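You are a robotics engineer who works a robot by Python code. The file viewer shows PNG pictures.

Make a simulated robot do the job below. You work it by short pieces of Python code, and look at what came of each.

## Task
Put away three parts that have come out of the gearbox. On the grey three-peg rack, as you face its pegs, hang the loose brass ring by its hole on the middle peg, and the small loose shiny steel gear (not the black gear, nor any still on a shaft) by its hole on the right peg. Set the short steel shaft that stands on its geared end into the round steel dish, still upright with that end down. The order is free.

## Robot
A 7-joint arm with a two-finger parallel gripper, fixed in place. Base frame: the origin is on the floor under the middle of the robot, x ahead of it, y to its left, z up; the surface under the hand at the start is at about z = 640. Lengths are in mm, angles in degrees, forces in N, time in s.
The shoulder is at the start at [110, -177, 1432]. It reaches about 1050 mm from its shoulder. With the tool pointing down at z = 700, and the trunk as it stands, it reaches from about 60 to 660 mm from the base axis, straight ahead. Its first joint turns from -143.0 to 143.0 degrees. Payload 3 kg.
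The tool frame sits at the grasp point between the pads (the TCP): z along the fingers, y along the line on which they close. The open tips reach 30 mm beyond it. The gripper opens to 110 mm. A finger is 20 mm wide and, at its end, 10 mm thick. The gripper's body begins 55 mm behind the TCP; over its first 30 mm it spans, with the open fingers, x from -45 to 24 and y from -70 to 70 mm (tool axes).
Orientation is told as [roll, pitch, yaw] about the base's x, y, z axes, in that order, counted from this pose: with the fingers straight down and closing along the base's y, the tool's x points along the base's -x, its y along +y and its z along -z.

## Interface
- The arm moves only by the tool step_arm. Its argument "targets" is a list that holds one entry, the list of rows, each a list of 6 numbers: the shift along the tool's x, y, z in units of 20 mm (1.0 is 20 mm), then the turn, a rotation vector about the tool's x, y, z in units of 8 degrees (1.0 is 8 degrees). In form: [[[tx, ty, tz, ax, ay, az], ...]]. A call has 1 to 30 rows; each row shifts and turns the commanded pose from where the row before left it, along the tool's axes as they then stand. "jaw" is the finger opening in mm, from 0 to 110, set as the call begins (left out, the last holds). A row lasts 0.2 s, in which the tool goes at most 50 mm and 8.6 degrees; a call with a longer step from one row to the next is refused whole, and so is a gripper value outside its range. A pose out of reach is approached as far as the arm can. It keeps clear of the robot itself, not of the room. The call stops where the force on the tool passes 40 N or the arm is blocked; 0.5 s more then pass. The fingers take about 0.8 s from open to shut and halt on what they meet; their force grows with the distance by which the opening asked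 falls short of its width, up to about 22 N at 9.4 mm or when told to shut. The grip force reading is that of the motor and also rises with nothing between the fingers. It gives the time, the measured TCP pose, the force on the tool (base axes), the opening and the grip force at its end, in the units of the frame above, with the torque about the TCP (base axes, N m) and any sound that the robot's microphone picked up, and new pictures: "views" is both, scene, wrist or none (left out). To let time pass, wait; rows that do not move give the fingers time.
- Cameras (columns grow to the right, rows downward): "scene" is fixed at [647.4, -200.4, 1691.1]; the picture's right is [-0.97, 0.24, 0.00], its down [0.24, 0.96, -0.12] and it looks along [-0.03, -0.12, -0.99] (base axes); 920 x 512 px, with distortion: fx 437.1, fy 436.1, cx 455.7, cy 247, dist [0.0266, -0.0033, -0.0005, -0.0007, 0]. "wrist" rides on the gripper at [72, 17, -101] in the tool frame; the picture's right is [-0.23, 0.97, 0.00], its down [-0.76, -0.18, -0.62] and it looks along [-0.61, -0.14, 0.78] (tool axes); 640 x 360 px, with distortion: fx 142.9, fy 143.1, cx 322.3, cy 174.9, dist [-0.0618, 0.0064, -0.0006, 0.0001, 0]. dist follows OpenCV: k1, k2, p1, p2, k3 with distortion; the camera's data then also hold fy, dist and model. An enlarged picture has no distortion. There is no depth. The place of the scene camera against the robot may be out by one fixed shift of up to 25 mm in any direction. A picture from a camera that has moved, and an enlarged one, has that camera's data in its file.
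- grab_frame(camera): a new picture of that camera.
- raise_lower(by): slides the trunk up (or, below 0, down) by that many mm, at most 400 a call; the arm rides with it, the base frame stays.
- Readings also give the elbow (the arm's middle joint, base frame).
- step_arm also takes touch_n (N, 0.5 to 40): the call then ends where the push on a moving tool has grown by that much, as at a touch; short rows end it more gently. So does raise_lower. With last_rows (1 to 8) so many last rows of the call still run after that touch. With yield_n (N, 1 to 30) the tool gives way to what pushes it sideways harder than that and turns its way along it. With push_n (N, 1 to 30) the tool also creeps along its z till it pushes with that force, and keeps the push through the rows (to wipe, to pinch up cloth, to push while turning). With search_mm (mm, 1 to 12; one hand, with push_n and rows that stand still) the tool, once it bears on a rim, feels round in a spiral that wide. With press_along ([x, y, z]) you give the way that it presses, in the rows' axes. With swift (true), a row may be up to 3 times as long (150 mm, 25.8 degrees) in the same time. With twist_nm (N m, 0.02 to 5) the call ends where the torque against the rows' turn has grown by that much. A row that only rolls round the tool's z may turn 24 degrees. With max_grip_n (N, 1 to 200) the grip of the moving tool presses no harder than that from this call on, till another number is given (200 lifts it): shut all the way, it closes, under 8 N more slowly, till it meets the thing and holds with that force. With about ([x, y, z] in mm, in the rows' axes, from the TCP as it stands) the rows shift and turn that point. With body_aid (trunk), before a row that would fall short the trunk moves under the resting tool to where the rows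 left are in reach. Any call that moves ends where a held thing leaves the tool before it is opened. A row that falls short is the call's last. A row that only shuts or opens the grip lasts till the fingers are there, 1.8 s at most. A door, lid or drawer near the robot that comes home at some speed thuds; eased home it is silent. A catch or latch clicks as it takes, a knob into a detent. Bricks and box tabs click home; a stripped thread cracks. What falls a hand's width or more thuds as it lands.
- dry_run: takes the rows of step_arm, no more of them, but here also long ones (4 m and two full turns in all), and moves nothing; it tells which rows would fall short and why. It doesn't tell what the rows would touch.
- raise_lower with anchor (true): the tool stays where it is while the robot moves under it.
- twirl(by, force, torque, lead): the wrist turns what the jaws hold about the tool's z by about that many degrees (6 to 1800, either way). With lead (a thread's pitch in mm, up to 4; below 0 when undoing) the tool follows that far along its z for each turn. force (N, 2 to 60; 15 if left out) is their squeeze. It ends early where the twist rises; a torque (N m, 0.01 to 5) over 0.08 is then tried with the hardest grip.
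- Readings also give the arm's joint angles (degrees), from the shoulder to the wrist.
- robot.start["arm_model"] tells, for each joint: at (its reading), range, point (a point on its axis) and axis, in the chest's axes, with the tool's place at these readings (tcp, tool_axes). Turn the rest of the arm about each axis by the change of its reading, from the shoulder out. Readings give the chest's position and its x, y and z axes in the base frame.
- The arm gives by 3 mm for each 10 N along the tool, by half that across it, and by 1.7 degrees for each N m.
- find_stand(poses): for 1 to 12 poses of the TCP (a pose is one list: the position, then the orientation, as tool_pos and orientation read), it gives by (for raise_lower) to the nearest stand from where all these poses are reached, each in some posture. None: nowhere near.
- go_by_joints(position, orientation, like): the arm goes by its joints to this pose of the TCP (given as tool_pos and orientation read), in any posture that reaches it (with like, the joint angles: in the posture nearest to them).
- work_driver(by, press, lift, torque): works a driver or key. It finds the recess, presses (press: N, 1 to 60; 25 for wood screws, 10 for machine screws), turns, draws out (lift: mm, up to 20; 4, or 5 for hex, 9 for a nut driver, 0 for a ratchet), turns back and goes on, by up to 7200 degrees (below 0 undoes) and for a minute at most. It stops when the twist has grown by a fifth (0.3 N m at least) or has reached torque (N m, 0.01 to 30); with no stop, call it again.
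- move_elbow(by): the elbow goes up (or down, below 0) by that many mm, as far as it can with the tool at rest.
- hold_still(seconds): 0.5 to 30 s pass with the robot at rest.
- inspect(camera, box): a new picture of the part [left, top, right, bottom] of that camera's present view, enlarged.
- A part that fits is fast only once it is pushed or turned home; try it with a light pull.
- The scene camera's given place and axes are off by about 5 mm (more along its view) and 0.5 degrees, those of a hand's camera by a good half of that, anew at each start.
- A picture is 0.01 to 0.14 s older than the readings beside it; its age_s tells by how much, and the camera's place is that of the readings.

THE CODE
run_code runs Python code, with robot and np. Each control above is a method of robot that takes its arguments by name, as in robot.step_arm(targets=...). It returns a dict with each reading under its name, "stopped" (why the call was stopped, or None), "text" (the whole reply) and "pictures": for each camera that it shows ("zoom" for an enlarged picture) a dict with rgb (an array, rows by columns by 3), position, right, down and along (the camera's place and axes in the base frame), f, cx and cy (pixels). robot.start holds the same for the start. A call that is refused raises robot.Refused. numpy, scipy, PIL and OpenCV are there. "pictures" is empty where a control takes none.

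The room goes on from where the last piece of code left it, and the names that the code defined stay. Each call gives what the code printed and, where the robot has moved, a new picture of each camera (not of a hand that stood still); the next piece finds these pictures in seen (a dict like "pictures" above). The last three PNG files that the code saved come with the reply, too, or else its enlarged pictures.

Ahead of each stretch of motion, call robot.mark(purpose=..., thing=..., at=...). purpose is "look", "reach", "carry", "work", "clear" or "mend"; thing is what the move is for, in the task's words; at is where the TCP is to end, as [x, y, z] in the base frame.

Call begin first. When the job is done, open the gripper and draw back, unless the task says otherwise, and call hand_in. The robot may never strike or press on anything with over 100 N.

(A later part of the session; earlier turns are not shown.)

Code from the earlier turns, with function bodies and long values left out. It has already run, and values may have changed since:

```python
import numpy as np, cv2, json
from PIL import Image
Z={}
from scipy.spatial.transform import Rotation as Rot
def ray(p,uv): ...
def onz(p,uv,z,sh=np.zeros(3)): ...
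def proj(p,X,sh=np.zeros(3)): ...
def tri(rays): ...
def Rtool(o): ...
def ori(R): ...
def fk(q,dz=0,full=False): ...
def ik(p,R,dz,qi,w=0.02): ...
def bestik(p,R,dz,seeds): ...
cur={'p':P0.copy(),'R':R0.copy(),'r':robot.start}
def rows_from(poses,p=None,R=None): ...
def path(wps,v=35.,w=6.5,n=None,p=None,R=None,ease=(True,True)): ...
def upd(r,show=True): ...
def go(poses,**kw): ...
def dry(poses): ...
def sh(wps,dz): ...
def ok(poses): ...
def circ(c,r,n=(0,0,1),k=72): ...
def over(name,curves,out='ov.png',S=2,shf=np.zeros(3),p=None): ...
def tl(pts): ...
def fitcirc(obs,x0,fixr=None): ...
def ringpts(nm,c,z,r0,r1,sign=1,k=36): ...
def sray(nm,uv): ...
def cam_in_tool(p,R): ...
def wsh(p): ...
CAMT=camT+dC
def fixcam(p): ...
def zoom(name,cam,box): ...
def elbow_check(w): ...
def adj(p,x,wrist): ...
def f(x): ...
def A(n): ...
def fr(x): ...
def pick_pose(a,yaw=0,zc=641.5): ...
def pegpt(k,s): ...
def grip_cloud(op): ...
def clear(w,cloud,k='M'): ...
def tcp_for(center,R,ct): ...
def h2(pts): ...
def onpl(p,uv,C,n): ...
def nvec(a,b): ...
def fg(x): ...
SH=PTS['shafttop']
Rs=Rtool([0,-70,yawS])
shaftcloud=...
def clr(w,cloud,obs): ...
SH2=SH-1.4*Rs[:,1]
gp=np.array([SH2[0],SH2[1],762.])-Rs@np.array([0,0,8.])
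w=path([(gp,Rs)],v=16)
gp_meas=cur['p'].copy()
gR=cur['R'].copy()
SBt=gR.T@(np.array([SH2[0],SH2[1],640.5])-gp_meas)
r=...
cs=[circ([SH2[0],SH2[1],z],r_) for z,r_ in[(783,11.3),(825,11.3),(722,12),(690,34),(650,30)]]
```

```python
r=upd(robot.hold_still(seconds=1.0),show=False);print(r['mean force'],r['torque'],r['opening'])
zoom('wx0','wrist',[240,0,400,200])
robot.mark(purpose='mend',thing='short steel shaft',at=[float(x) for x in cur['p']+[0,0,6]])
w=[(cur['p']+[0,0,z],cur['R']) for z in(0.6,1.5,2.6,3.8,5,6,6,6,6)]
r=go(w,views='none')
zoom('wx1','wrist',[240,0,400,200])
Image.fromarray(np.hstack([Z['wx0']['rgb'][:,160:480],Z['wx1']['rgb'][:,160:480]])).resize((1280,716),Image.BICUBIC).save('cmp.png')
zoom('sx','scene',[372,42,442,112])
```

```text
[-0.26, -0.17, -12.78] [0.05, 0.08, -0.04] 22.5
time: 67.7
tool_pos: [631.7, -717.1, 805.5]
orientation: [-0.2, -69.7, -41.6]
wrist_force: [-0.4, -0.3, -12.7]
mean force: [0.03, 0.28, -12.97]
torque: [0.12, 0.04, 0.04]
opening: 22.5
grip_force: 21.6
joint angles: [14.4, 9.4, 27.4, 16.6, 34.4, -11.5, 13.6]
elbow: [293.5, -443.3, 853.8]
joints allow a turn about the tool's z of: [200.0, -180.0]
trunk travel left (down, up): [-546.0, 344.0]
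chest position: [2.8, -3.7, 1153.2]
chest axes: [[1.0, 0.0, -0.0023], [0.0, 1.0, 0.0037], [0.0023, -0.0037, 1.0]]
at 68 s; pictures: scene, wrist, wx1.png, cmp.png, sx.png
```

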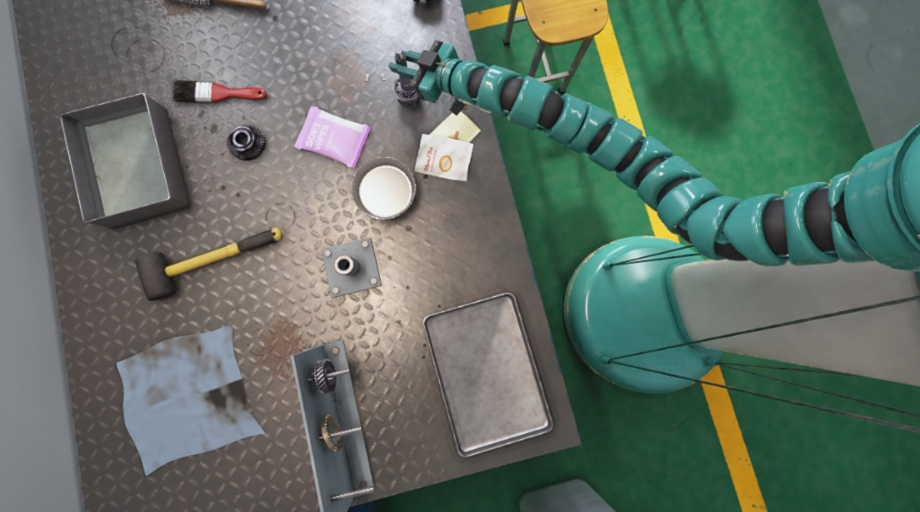

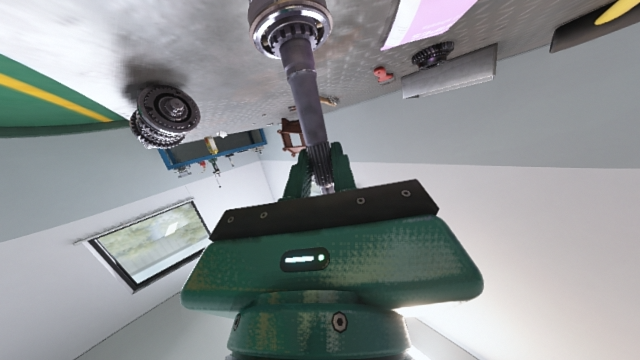

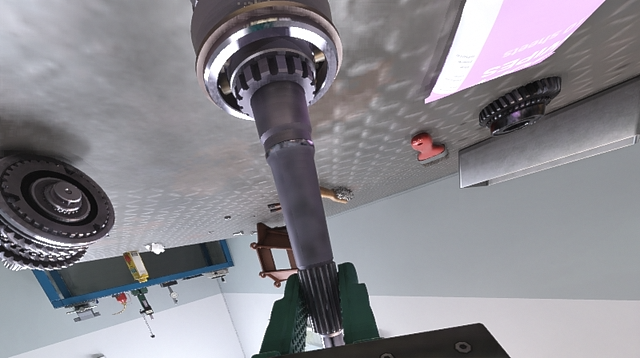

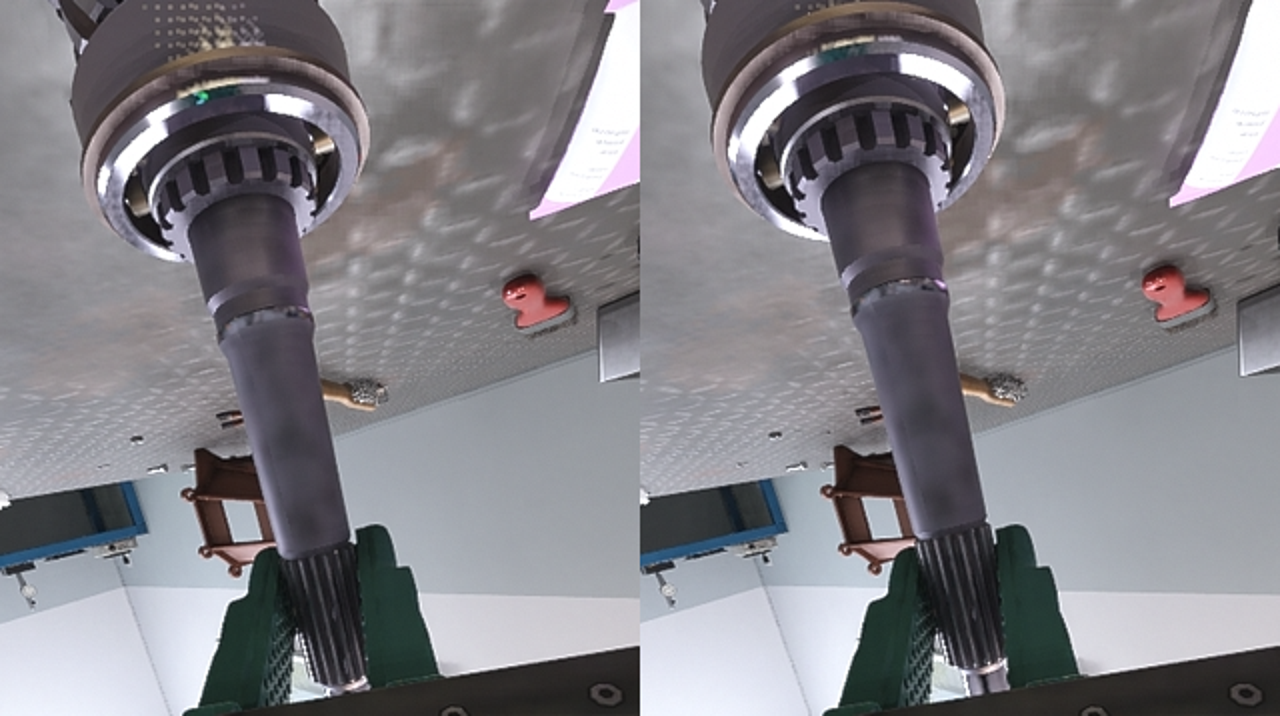

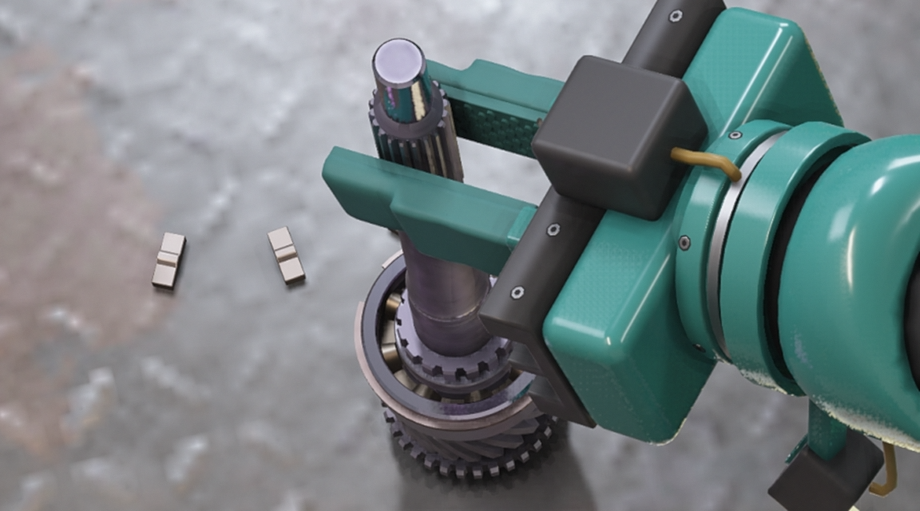

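```python
def big(name,curves,box,out,S=4,gam=0.7):
    p=A(name);q=dict(p);x0,y0,x1,y1=box
    q['rgb']=(255*(p['rgb'][y0:y1,x0:x1]/255.)**gam).astype(np.uint8);q['cx']=p['cx']-x0;q['cy']=p['cy']-y0
    over(name,curves,out=out,S=S,p=q)
prof=[(641,24),(653,30.5),(677,33),(693,33),(701,20),(717,13),(724,12.3)]
cs=[circ([SH2[0],SH2[1],z],r_) for z,r_ in prof]
big('wv_shaft',cs,(150,0,420,270),'p1.png')
big('wv_shaft',[],(150,0,420,270),'p2.png')
big('wu_shaft',[circ([SH2[0],SH2[1],z],r_) for z,r_ in prof],(200,0,390,200),'p3.png',S=5,gam=0.55)
```

```text
at 68 s; pictures: p1.png, p2.png, p3.png
```

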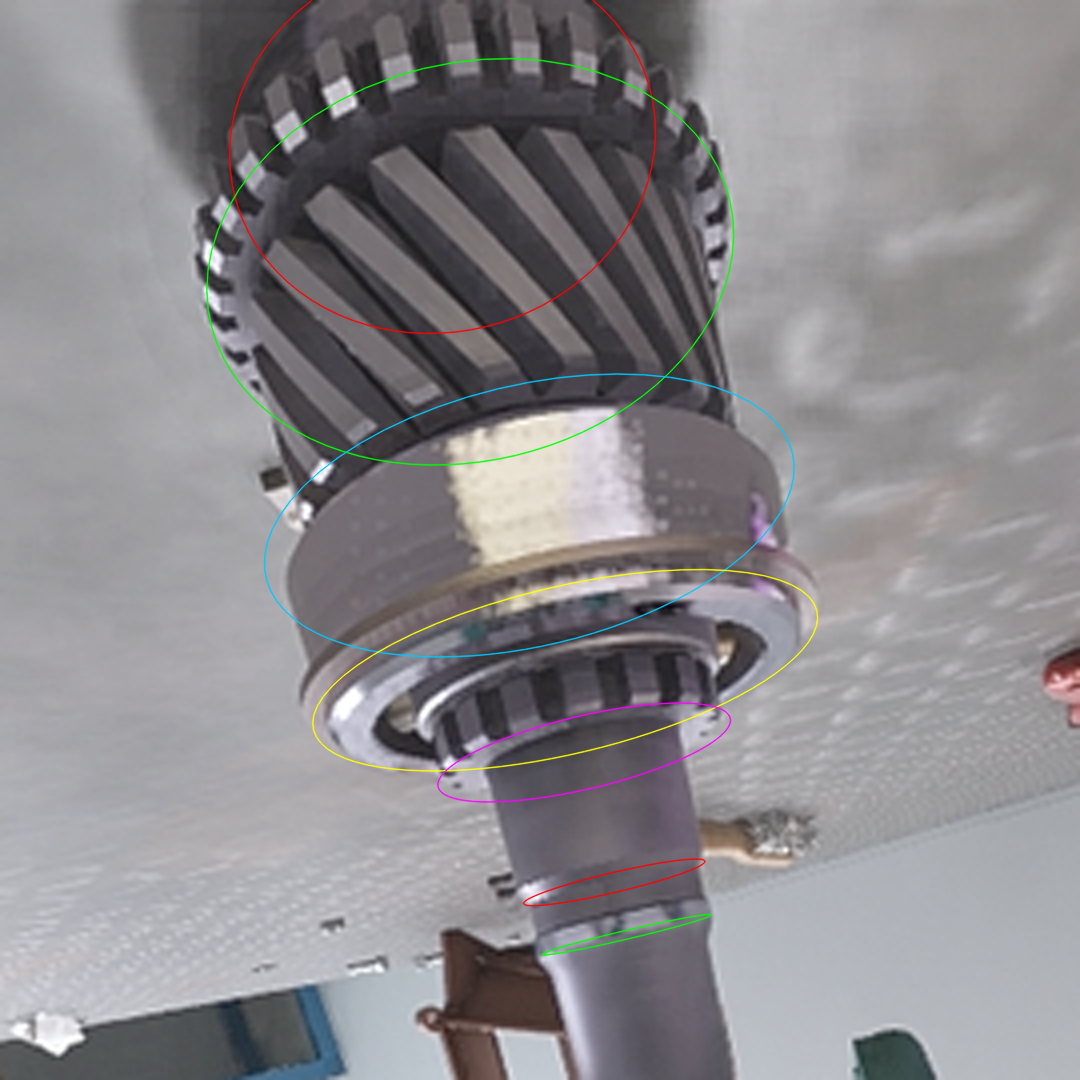

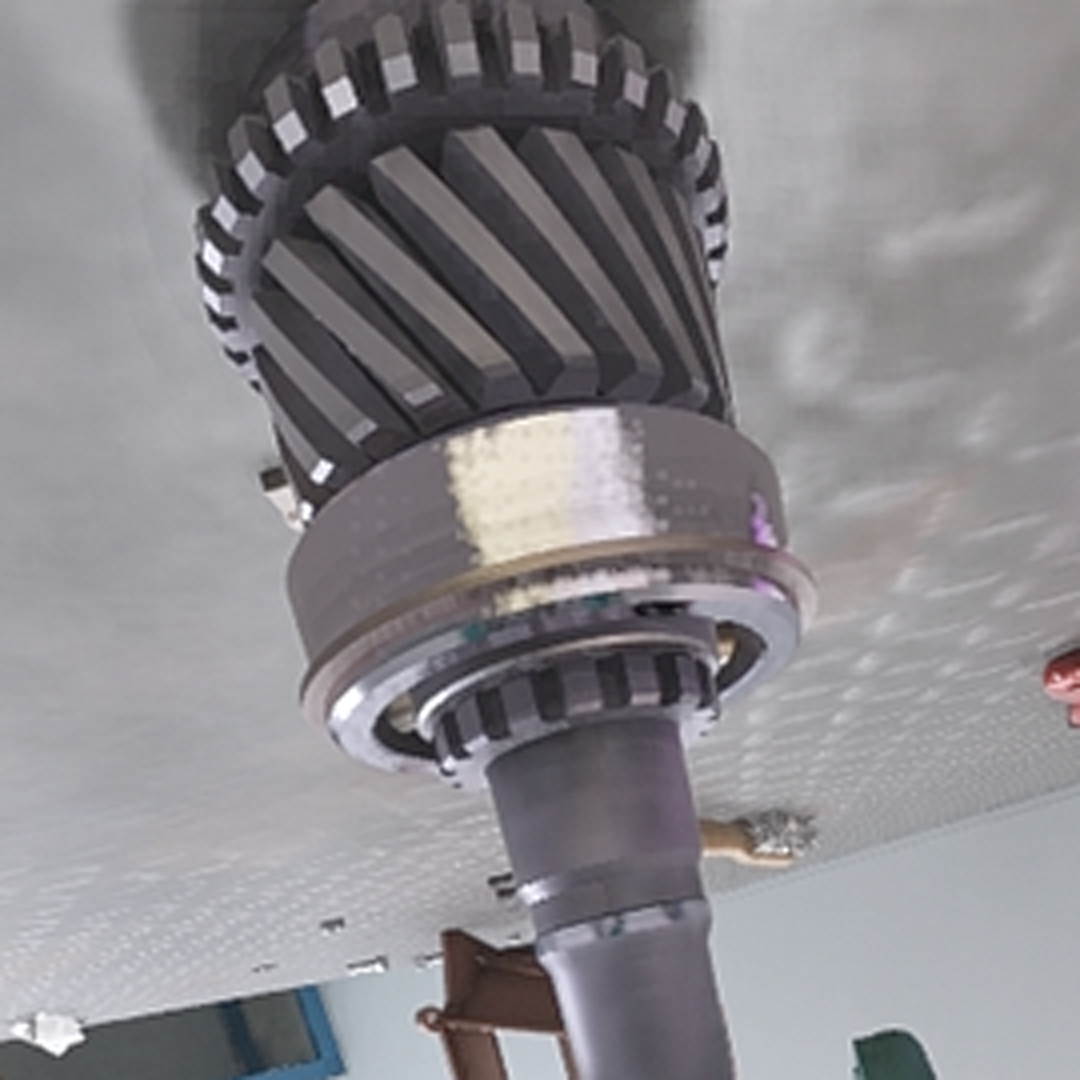

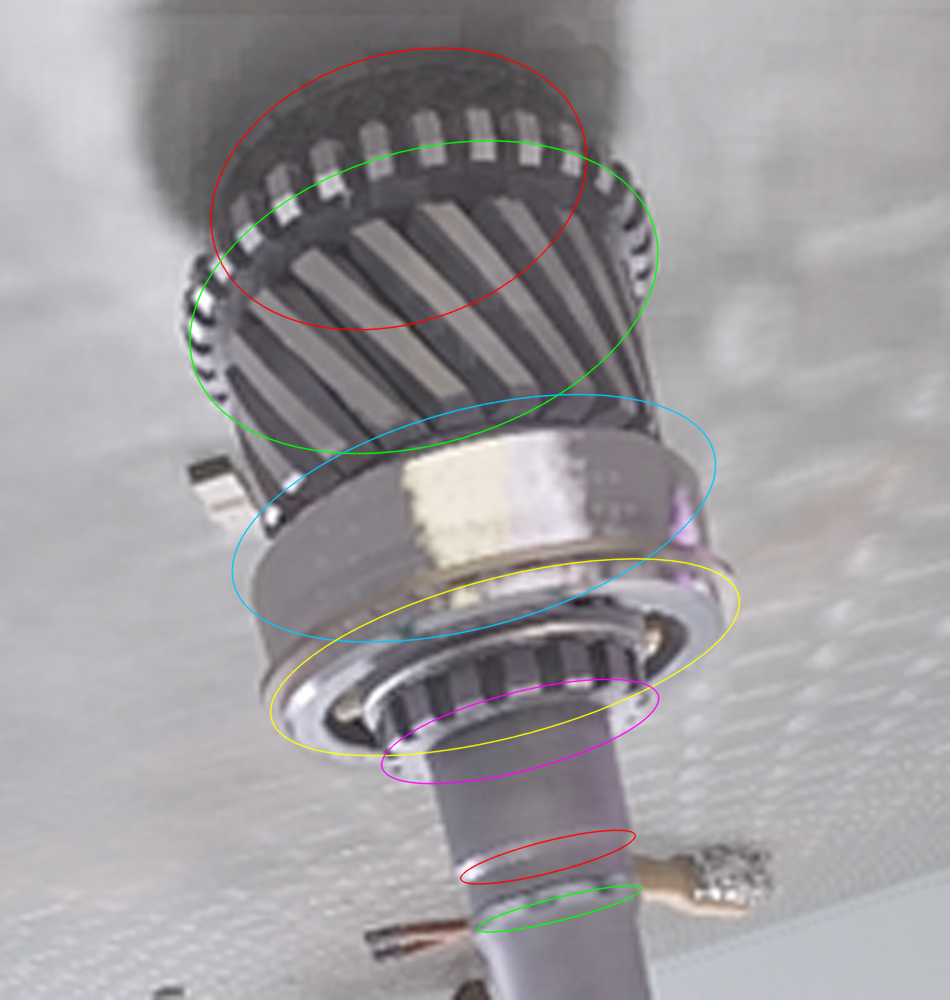

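```python
PHI=28;ZT=17.;ZC=717.5;ZB=640.8
def heading(y): return np.array([np.cos(np.radians(y)),np.sin(np.radians(y)),0]),np.array([-np.sin(np.radians(y)),np.cos(np.radians(y)),0])
def held_pose(base,yaw,th,lift=0.,sgn=1,rp=24.,off=None,R0_=None):
    """base: centre of the shaft's foot when upright; leaned by th about the foot's rim, towards sgn*left"""
    h,l=heading(yaw);Ru=Rtool([0,-(90-PHI),yaw]) if R0_ is None else R0_
    pu=np.array(base)+([0,0,ZC-ZB]-Ru@np.array([0,0,ZT]) if off is None else off)
    piv=np.array(base)+sgn*rp*l;Q=Rot.from_rotvec(-sgn*h*np.radians(th)).as_matrix()
    return piv+Q@(pu-piv)+[0,0,lift],Q@Ru
B0=np.array([SH2[0]+1,SH2[1],ZB])
p_g,R_g=held_pose(B0,-42,0);print(p_g,'tip corner z',(p_g+R_g@[10,0,30.])[2])
prof=[(0,24),(8,24),(8.5,30.5),(13,30.5),(25,30),(36,30),(38,31),(50,33),(52,31),(60,19.5)]+[(z,12.5) for z in range(70,205,10)]
shaft_t=(np.vstack([circ(B0+[0,0,z],r_,k=24) for z,r_ in prof])-p_g)@R_g
body=np.array([(x,y,z) for x in np.linspace(-22,24,5) for y in np.linspace(-70,70,29) for z in(-55,-70,-85,-110)]+[(x,s*y,z) for x in(-10,10) for s in(1,-1) for y in(13,23,33) for z in np.linspace(-55,30,12)]+[tuple(CAMT+25*np.array(d)) for d in[(1,0,0),(0,1,0),(0,-1,0),(0,0,1),(0,0,-1),(.7,.7,0),(.7,-.7,0),(.7,0,.7)]],float)
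dish=np.vstack([circ([751,-500.5,z],r_,k=90) for z,r_ in[(680,75),(670,71),(660,68),(650,64)]])
wd=path([(p_g,R_g)],n=3)
for sgn in(1,-1):
    for yd in(-42,-30):
        h,l=heading(yd);BD=np.array([751,-500.5,642.])-sgn*12*l
        w1=[held_pose(B0,-42,t,0,sgn) for t in(0,12,25,37,50)]+[held_pose(B0,-42,58,z,sgn) for z in(30,65)]
        w2=[held_pose(B0*(1-t)+BD*t,-42*(1-t)+yd*t,58,65,sgn) for t in(.25,.5,.75,1)]
        w3=[held_pose(BD,yd,t,z,sgn) for t,z in[(55,40),(52,20),(50,0),(37,0),(25,0),(12,0),(0,0)]]
        allw=w1+w2+w3
        print(sgn,yd,ok(wd+allw)[:150])
        print('  hand z',[int((p+body@R.T)[:,2].min()-ZB) for p,R in allw])
        print('  hand-dish',clr(allw,body,dish));print('  shaft-dish',clr(allw,shaft_t,dish))
```

```text
[ 628.4 -711.5  725.5] tip corner z 702.5673937551942
1 -42 every row is in reach
  hand z [43, 43, 41, 33, 22, 38, 73, 73, 73, 74, 74, 54, 39, 23, 35, 42, 44, 44]
  hand-dish [107, 86, 64, 42, 15, 21, 50, 36, 43, 36, 52, 31, 16, 3, 18, 32, 46, 38]
  shaft-dish [140, 130, 120, 110, 82, 87, 112, 63, 33, 36, 49, 29, 19, 14, 23, 33, 27, 22]
1 -30 every row is in reach
  hand z [43, 43, 41, 33, 22, 38, 73, 73, 73, 74, 74, 54, 39, 23, 35, 42, 44, 44]
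  hand-dish [107, 86, 64, 42, 15, 21, 50, 35, 39, 37, 52, 31, 16, 3, 18, 32, 46, 38]
  shaft-dish [140, 130, 120, 110, 82, 87, 112, 63, 33, 37, 49, 29, 19, 14, 23, 33, 27, 22]
-1 -42 every row is in reach
  hand z [43, 51, 52, 43, 22, 38, 73, 73, 73, 74, 74, 54, 39, 23, 44, 53, 52, 44]
  hand-dish [107, 133, 162, 189, 204, 217, 228, 178, 132, 78, 52, 31, 16, 3, 18, 32, 46, 38]
  shaft-dish [140, 146, 151, 157, 165, 172, 181, 122, 67, 27, 49, 29, 19, 14, 23, 33, 27, 22]
-1 -30 every row is in reach
  hand z [43, 51, 52, 43, 22, 38, 73, 73, 73, 74, 74, 54, 39, 23, 44, 53, 52, 44]
  hand-dish [107, 133, 162, 189, 204, 217, 228, 184, 133, 79, 52, 31, 16, 3, 18, 32, 46, 38]
  shaft-dish [140, 146, 151, 157, 165, 172, 181, 123, 69, 27, 49, 29, 19, 14, 23, 33, 27, 22]
at 68 s; pictures: scene, wrist
```

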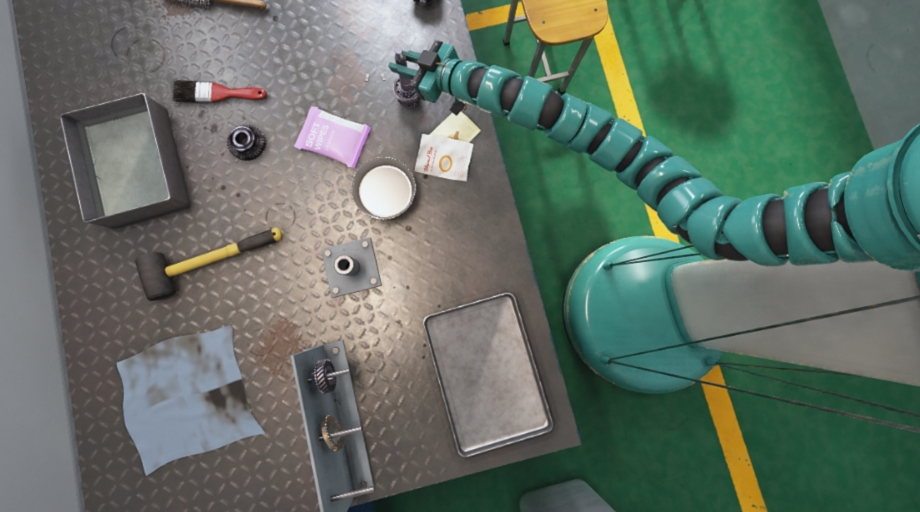

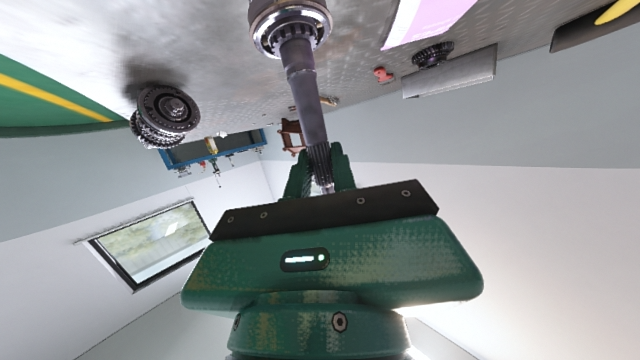

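```python
print('long shaft end',tri([ray(A('w_left'),(372,131)),ray(A('s_top'),(493,10))]))
robot.mark(purpose='mend',thing='short steel shaft',at=[float(x) for x in p_g])
r=upd(robot.step_arm(targets=[[[0]*6]],jaw=50),show=False);print(r['tool_pos'],r['opening'],r['wrist_force'])
w=path([(p_g+[0,0,1.5],R_g)],v=18,w=3)
r=go(w,views='none')
zoom('wy','wrist',[255,70,385,200])
prof2=[(693,31),(701,19.5),(717,13.3),(724,12.4)]
cs=[circ([B0[0],B0[1],z],r_) for z,r_ in prof2]
over('wy',cs,p=A('wy'))
```

```text
long shaft end (array([ 553. , -935.8,  673.3]), [0.5, 0.5])
[632.0, -717.2, 805.0] 49.6 [-0.3, 0.3, -0.6]
time: 71.9
tool_pos: [628.5, -710.0, 729.7]
orientation: [-0.4, -62.5, -42.0]
wrist_force: [-0.1, -0.4, 0.7]
torque: [0.01, -0.04, 0.03]
opening: 49.6
grip_force: 0.1
joint angles: [13.6, 10.0, 24.5, 14.1, 34.8, -11.1, 6.7]
elbow: [307.2, -431.9, 832.1]
joints allow a turn about the tool's z of: [200.0, -170.0]
trunk travel left (down, up): [-546.0, 344.0]
chest position: [2.3, -2.0, 1154.0]
chest axes: [[1.0, 0.0, -0.0013], [0.0, 1.0, 0.0026], [0.0013, -0.0026, 1.0]]
at 72 s; pictures: scene, wrist, wy.png, ov.png
```

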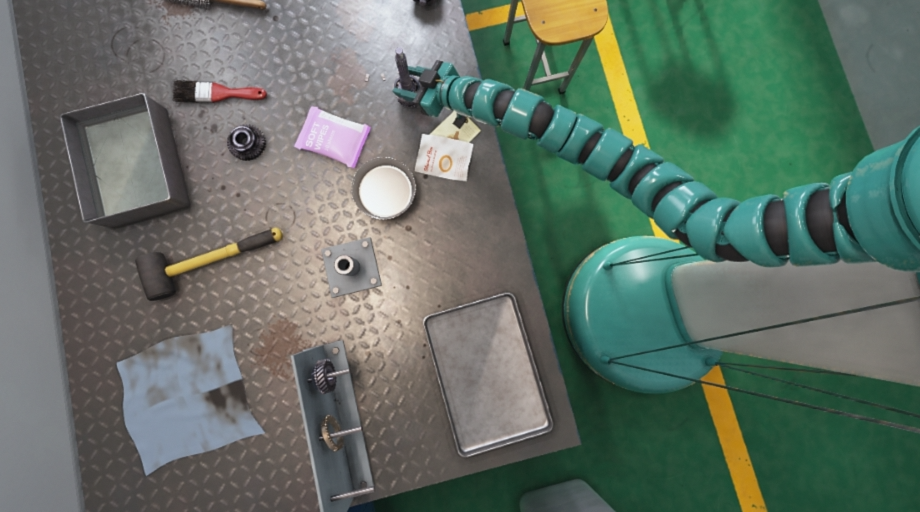

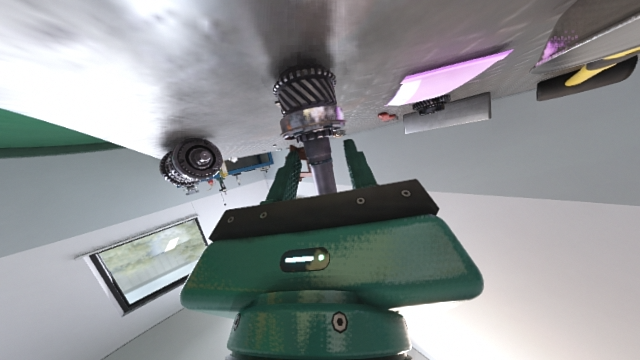

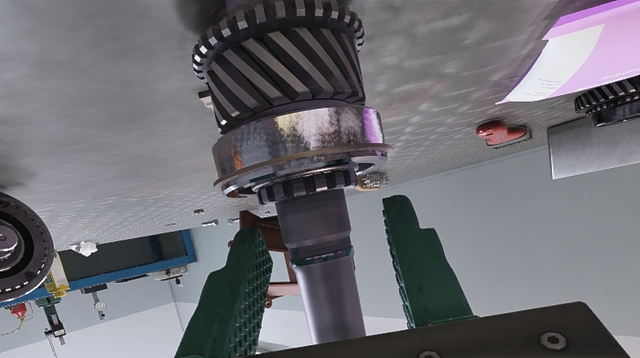

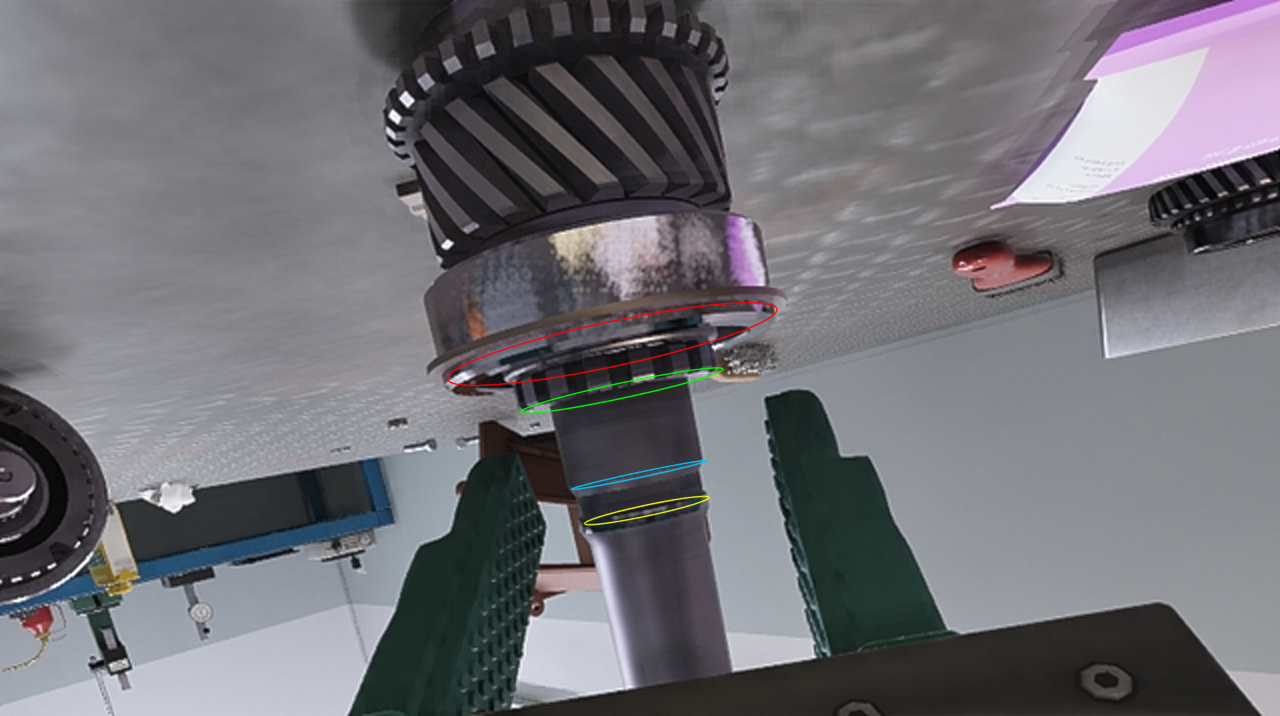

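```python
h,l=heading(-42)
B1=B0-0.8*l
d=np.array([B1[0],B1[1],0])-cur['p']*[1,1,0]
print(d@h,d@l)
tgt=cur['p']+l*(d@l)+h*(d@h-ZT*np.cos(np.radians(PHI)))+[0,0,-4.0]
Rn=R_g
r=go([((cur['p']+tgt)/2,Rn),(tgt,Rn)],jaw=42,views='none')
r=upd(robot.step_arm(targets=[[[0]*6,[0]*6,[0]*6]],jaw=0))
zoom('wz','wrist',[255,70,385,200])
over('wz',[circ([B1[0],B1[1],z],r_) for z,r_ in prof2],p=A('wz'))
```

```text
15.960428465583153 -1.936077524338364
time: 72.8
tool_pos: [628.6, -713.4, 726.0]
orientation: [0.2, -61.6, -41.8]
wrist_force: [-0.7, -0.9, 0.4]
torque: [-0.03, 0.04, -0.06]
opening: 41.5
grip_force: 0.2
joint angles: [14.8, 10.4, 23.8, 13.9, 36.3, -11.3, 3.7]
elbow: [307.9, -438.0, 830.2]
joints allow a turn about the tool's z of: [210.0, -170.0]
trunk travel left (down, up): [-546.0, 344.0]
chest position: [2.3, -2.0, 1154.0]
chest axes: [[1.0, 0.0, -0.0013], [0.0, 1.0, 0.0026], [0.0013, -0.0026, 1.0]]
time: 74.0
tool_pos: [628.7, -713.3, 726.1]
orientation: [0.2, -61.6, -41.8]
wrist_force: [0.8, 0.3, 1.9]
mean force: [0.27, 0.16, 0.89]
torque: [-0.11, -0.04, 0.1]
opening: 26.4
grip_force: 21.2
joint angles: [14.9, 10.4, 23.8, 13.9, 36.3, -11.3, 3.5]
elbow: [307.9, -438.0, 830.2]
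joints allow a turn about the tool's z of: [210.0, -170.0]
trunk travel left (down, up): [-546.0, 344.0]
chest position: [2.2, -1.8, 1154.0]
chest axes: [[1.0, 0.0, -0.0012], [0.0, 1.0, 0.0024], [0.0012, -0.0024, 1.0]]
at 74 s; pictures: scene, wrist, wz.png, ov.png
```

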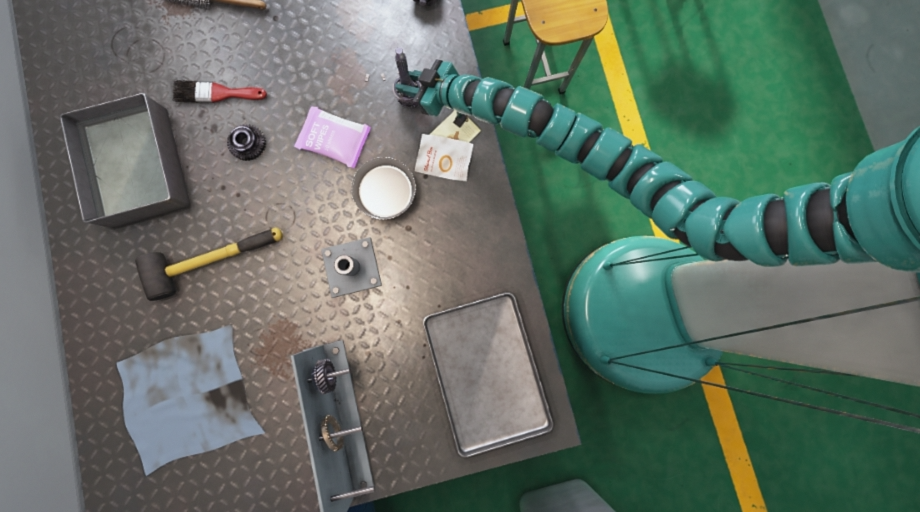

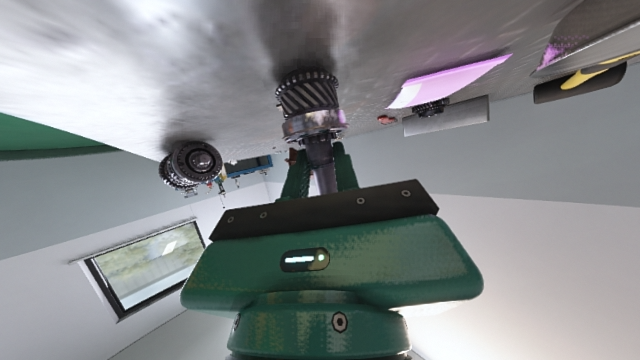

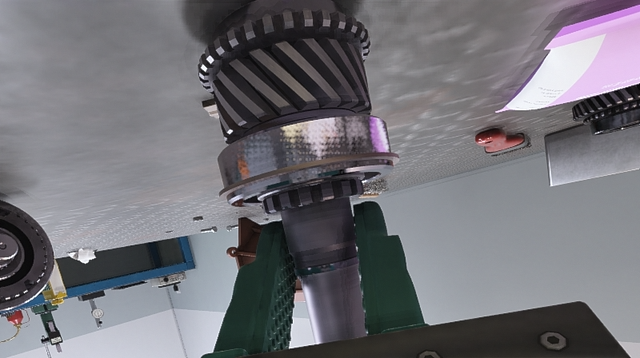

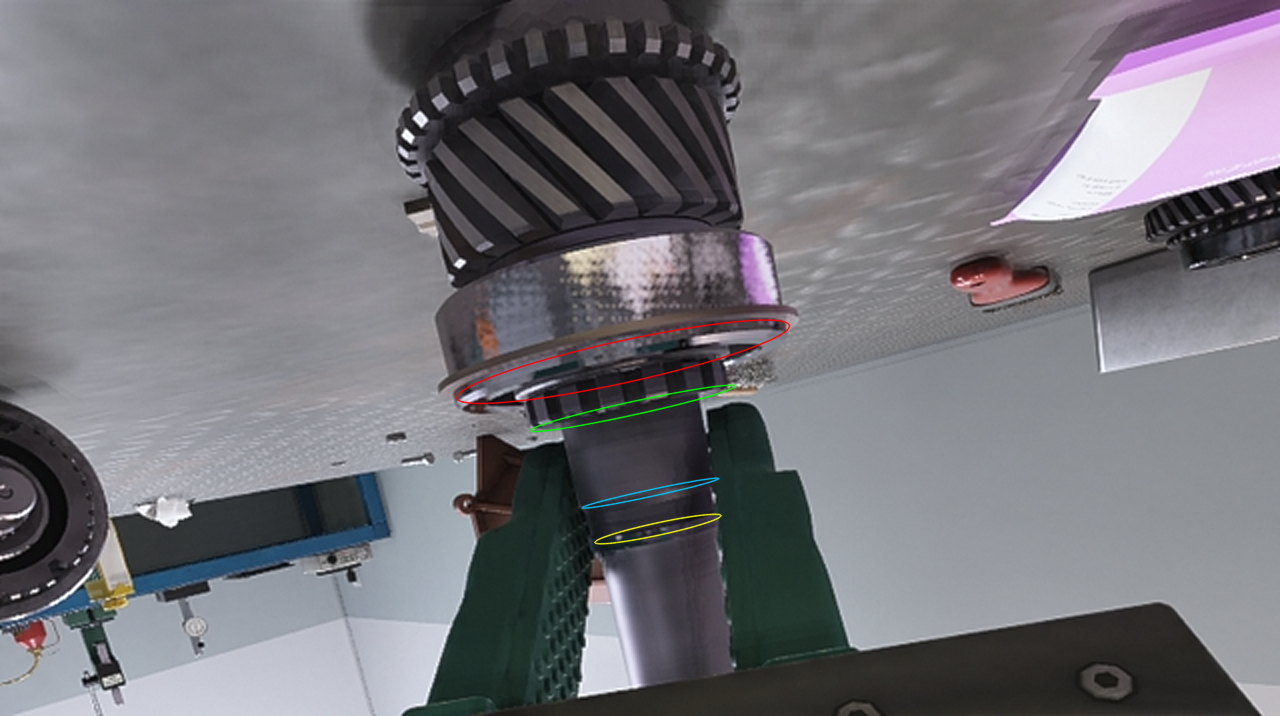

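```python
offS=cur['p']-B1;RS0=cur['R'].copy()
def HP(base,yaw,th,lift):
    Qz=Rot.from_euler('z',yaw+42,degrees=True).as_matrix()
    return held_pose(base,yaw,th,lift,-1,24.,Qz@offS,Qz@RS0)
shaft_t=(np.vstack([circ(B1+[0,0,z],r_,k=24) for z,r_ in prof])-cur['p'])@RS0
seq=[(1.5,0),(5,0),(10,0),(15,0),(20,0),(25,0),(30,0),(35,0),(40,0.3),(44.5,1.2),(48.5,3),(52,6),(54.5,10),(56,14),(56.5,16),(56.5,16),(56.5,16),(56.5,16)]
w=[HP(B1,-42,t,z) for t,z in seq]
t=ok(w);print(t,[int((p+body@R.T)[:,2].min()-ZB) for p,R in w])
if t.startswith('every'):
    robot.mark(purpose='carry',thing='short steel shaft',at=[float(x) for x in HP(np.array([751,-500.5,642]),-42,0,0)[0]])
    r=go(w,views='none')
    zoom('wz1','wrist',[255,70,385,200])
    Image.fromarray(np.hstack([Z['wz']['rgb'][:,160:480],Z['wz1']['rgb'][:,160:480]])).resize((1280,716),Image.BICUBIC).save('cmp.png')
    zoom('sz','scene',[372,20,492,125])
```

```text
every row is in reach [45, 48, 51, 54, 55, 52, 49, 45, 39, 32, 27, 24, 24, 25, 26, 26, 26, 26]
time: 78.4
tool_pos: [572.0, -773.5, 721.3]
orientation: [72.7, -29.5, -98.9]
wrist_force: [-0.3, 0.4, -14.5]
mean force: [-0.41, -0.17, -13.41]
torque: [-0.09, 0.33, -0.01]
opening: 26.4
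grip_force: 21.4
joint angles: [59.9, 15.2, 4.6, 9.4, 82.6, -16.5, -26.5]
elbow: [251.2, -512.0, 814.9]
joints allow a turn about the tool's z of: [260.0, -140.0]
trunk travel left (down, up): [-546.0, 344.0]
chest position: [1.6, -5.5, 1153.2]
chest axes: [[1.0, 0.0, -0.002], [0.0, 1.0, 0.0043], [0.002, -0.0043, 1.0]]
at 78 s; pictures: scene, wrist, wz1.png, cmp.png, sz.png
```

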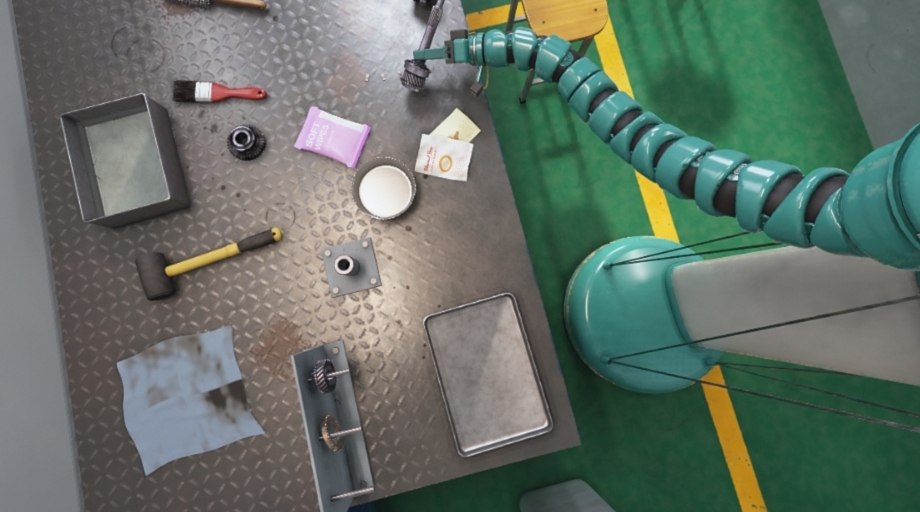

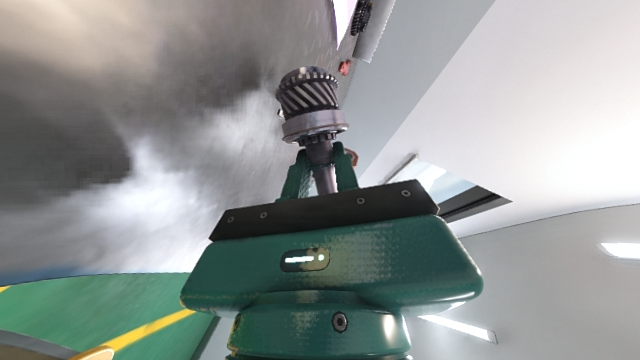

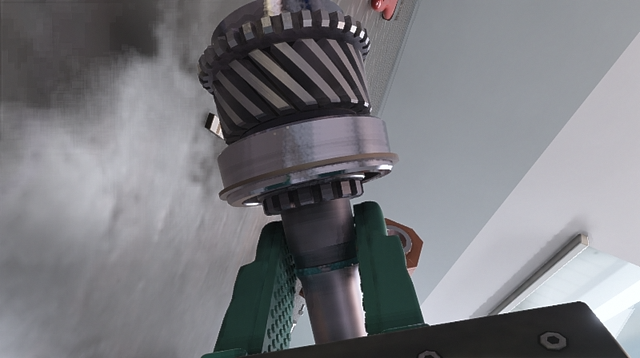

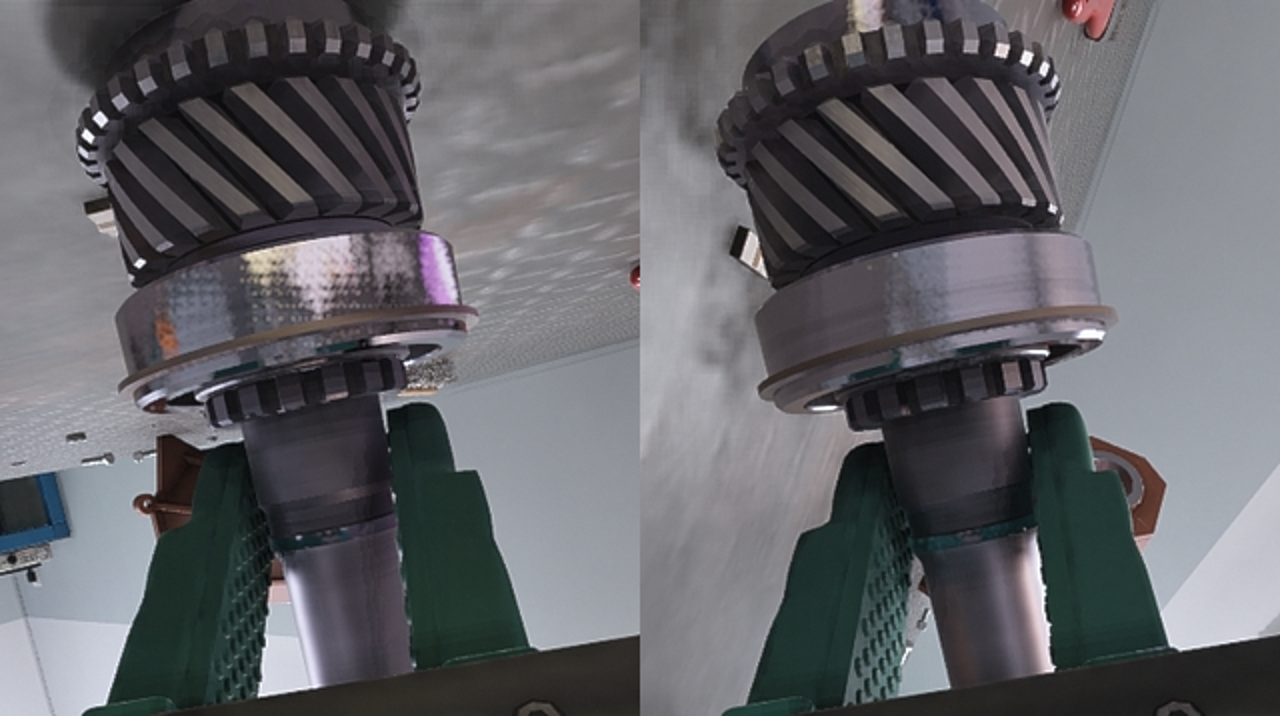

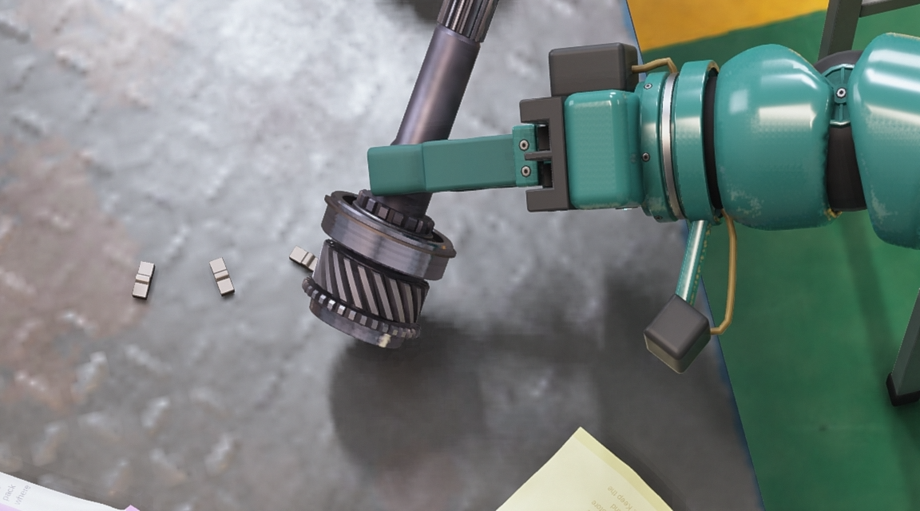

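```python
cmd=w[-1];print('sag',cur['p']-cmd[0],np.degrees(Rot.from_matrix(cur['R']@cmd[1].T).as_rotvec()))
yd=-36;h,l=heading(yd);BD=np.array([751,-500.5,642.])+10*l
def mix(t): return B1*(1-t)+BD*t
wps=[HP(mix(0.12),-41.5,56,52),HP(mix(0.45),-39,55,68),HP(mix(0.86),-36.5,54,66),HP(mix(1),yd,50,40),HP(BD,yd,46,15)]
w=path(wps,v=16,w=3,p=cmd[0],R=cmd[1])
def dry2(w,c): return robot.dry_run(targets=[rows_from(w,c[0],c[1])])['text']
t=dry2(w,cmd);print(len(w),t)
print('hand-dish',clr(w,body,dish));print('shaft-dish',clr(w,shaft_t,dish));print('shaft z',[int((p+shaft_t@R.T)[:,2].min()-ZB) for p,R in w])
print(elbow_check(w))
```

```text
sag [-2.   0.5 -2.3] [-0.3  0.2  0. ]
22 every row is in reach
hand-dish [214, 211, 207, 201, 192, 183, 175, 166, 155, 142, 129, 116, 103, 91, 79, 69, 61, 51, 42, 30, 21, 17]
shaft-dish [168, 164, 157, 149, 137, 125, 113, 102, 90, 77, 65, 52, 41, 32, 29, 29, 34, 38, 36, 28, 22, 20]
shaft z [19, 28, 40, 50, 56, 60, 64, 66, 67, 68, 67, 67, 67, 67, 67, 67, 65, 59, 49, 33, 21, 16]
(np.float64(777.2402995240126), array([ 87.7,  12.3, -21.8,   2.6,  68.6,  -7.7, -66.8]), array([ 322.7, -463.2,  856.3]))
at 78 s; pictures: scene, wrist
```

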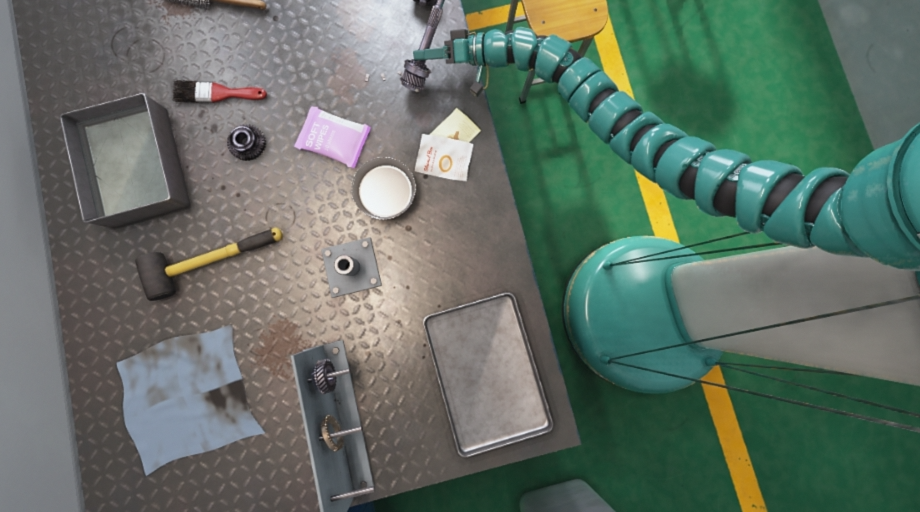

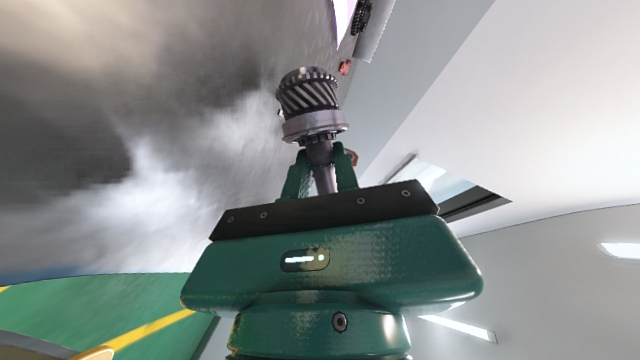

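```python
r=upd(robot.step_arm(targets=[rows_from(w,cmd[0],cmd[1])]));cmd=w[-1]
print('sag',cur['p']-cmd[0],np.degrees(Rot.from_matrix(cur['R']@cmd[1].T).as_rotvec()))
zoom('wz2','wrist',[255,70,385,200])
Image.fromarray(np.hstack([Z['wz']['rgb'][:,160:480],Z['wz2']['rgb'][:,160:480]])).resize((1280,716),Image.BICUBIC).save('cmp.png')
zoom('sz2','scene',[335,110,465,230])
```

```text
time: 83.2
tool_pos: [706.3, -540.9, 733.7]
orientation: [65.9, -37.8, -89.5]
wrist_force: [0.4, -0.4, -13.6]
torque: [-0.13, 0.28, 0.01]
opening: 26.4
grip_force: 22.0
joint angles: [25.6, 7.6, 12.1, 19.8, 48.9, -11.6, 22.5]
elbow: [301.7, -379.4, 778.2]
joints allow a turn about the tool's z of: [200.0, -200.0]
trunk travel left (down, up): [-546.0, 344.0]
chest position: [2.8, -3.3, 1153.9]
chest axes: [[1.0, 0.0, -0.0025], [0.0, 1.0, 0.0032], [0.0025, -0.0032, 1.0]]
sag [ 1.  -0.7  0.5] [-0.  -0.2 -0.3]
at 83 s; pictures: scene, wrist, wz2.png, cmp.png, sz2.png
```

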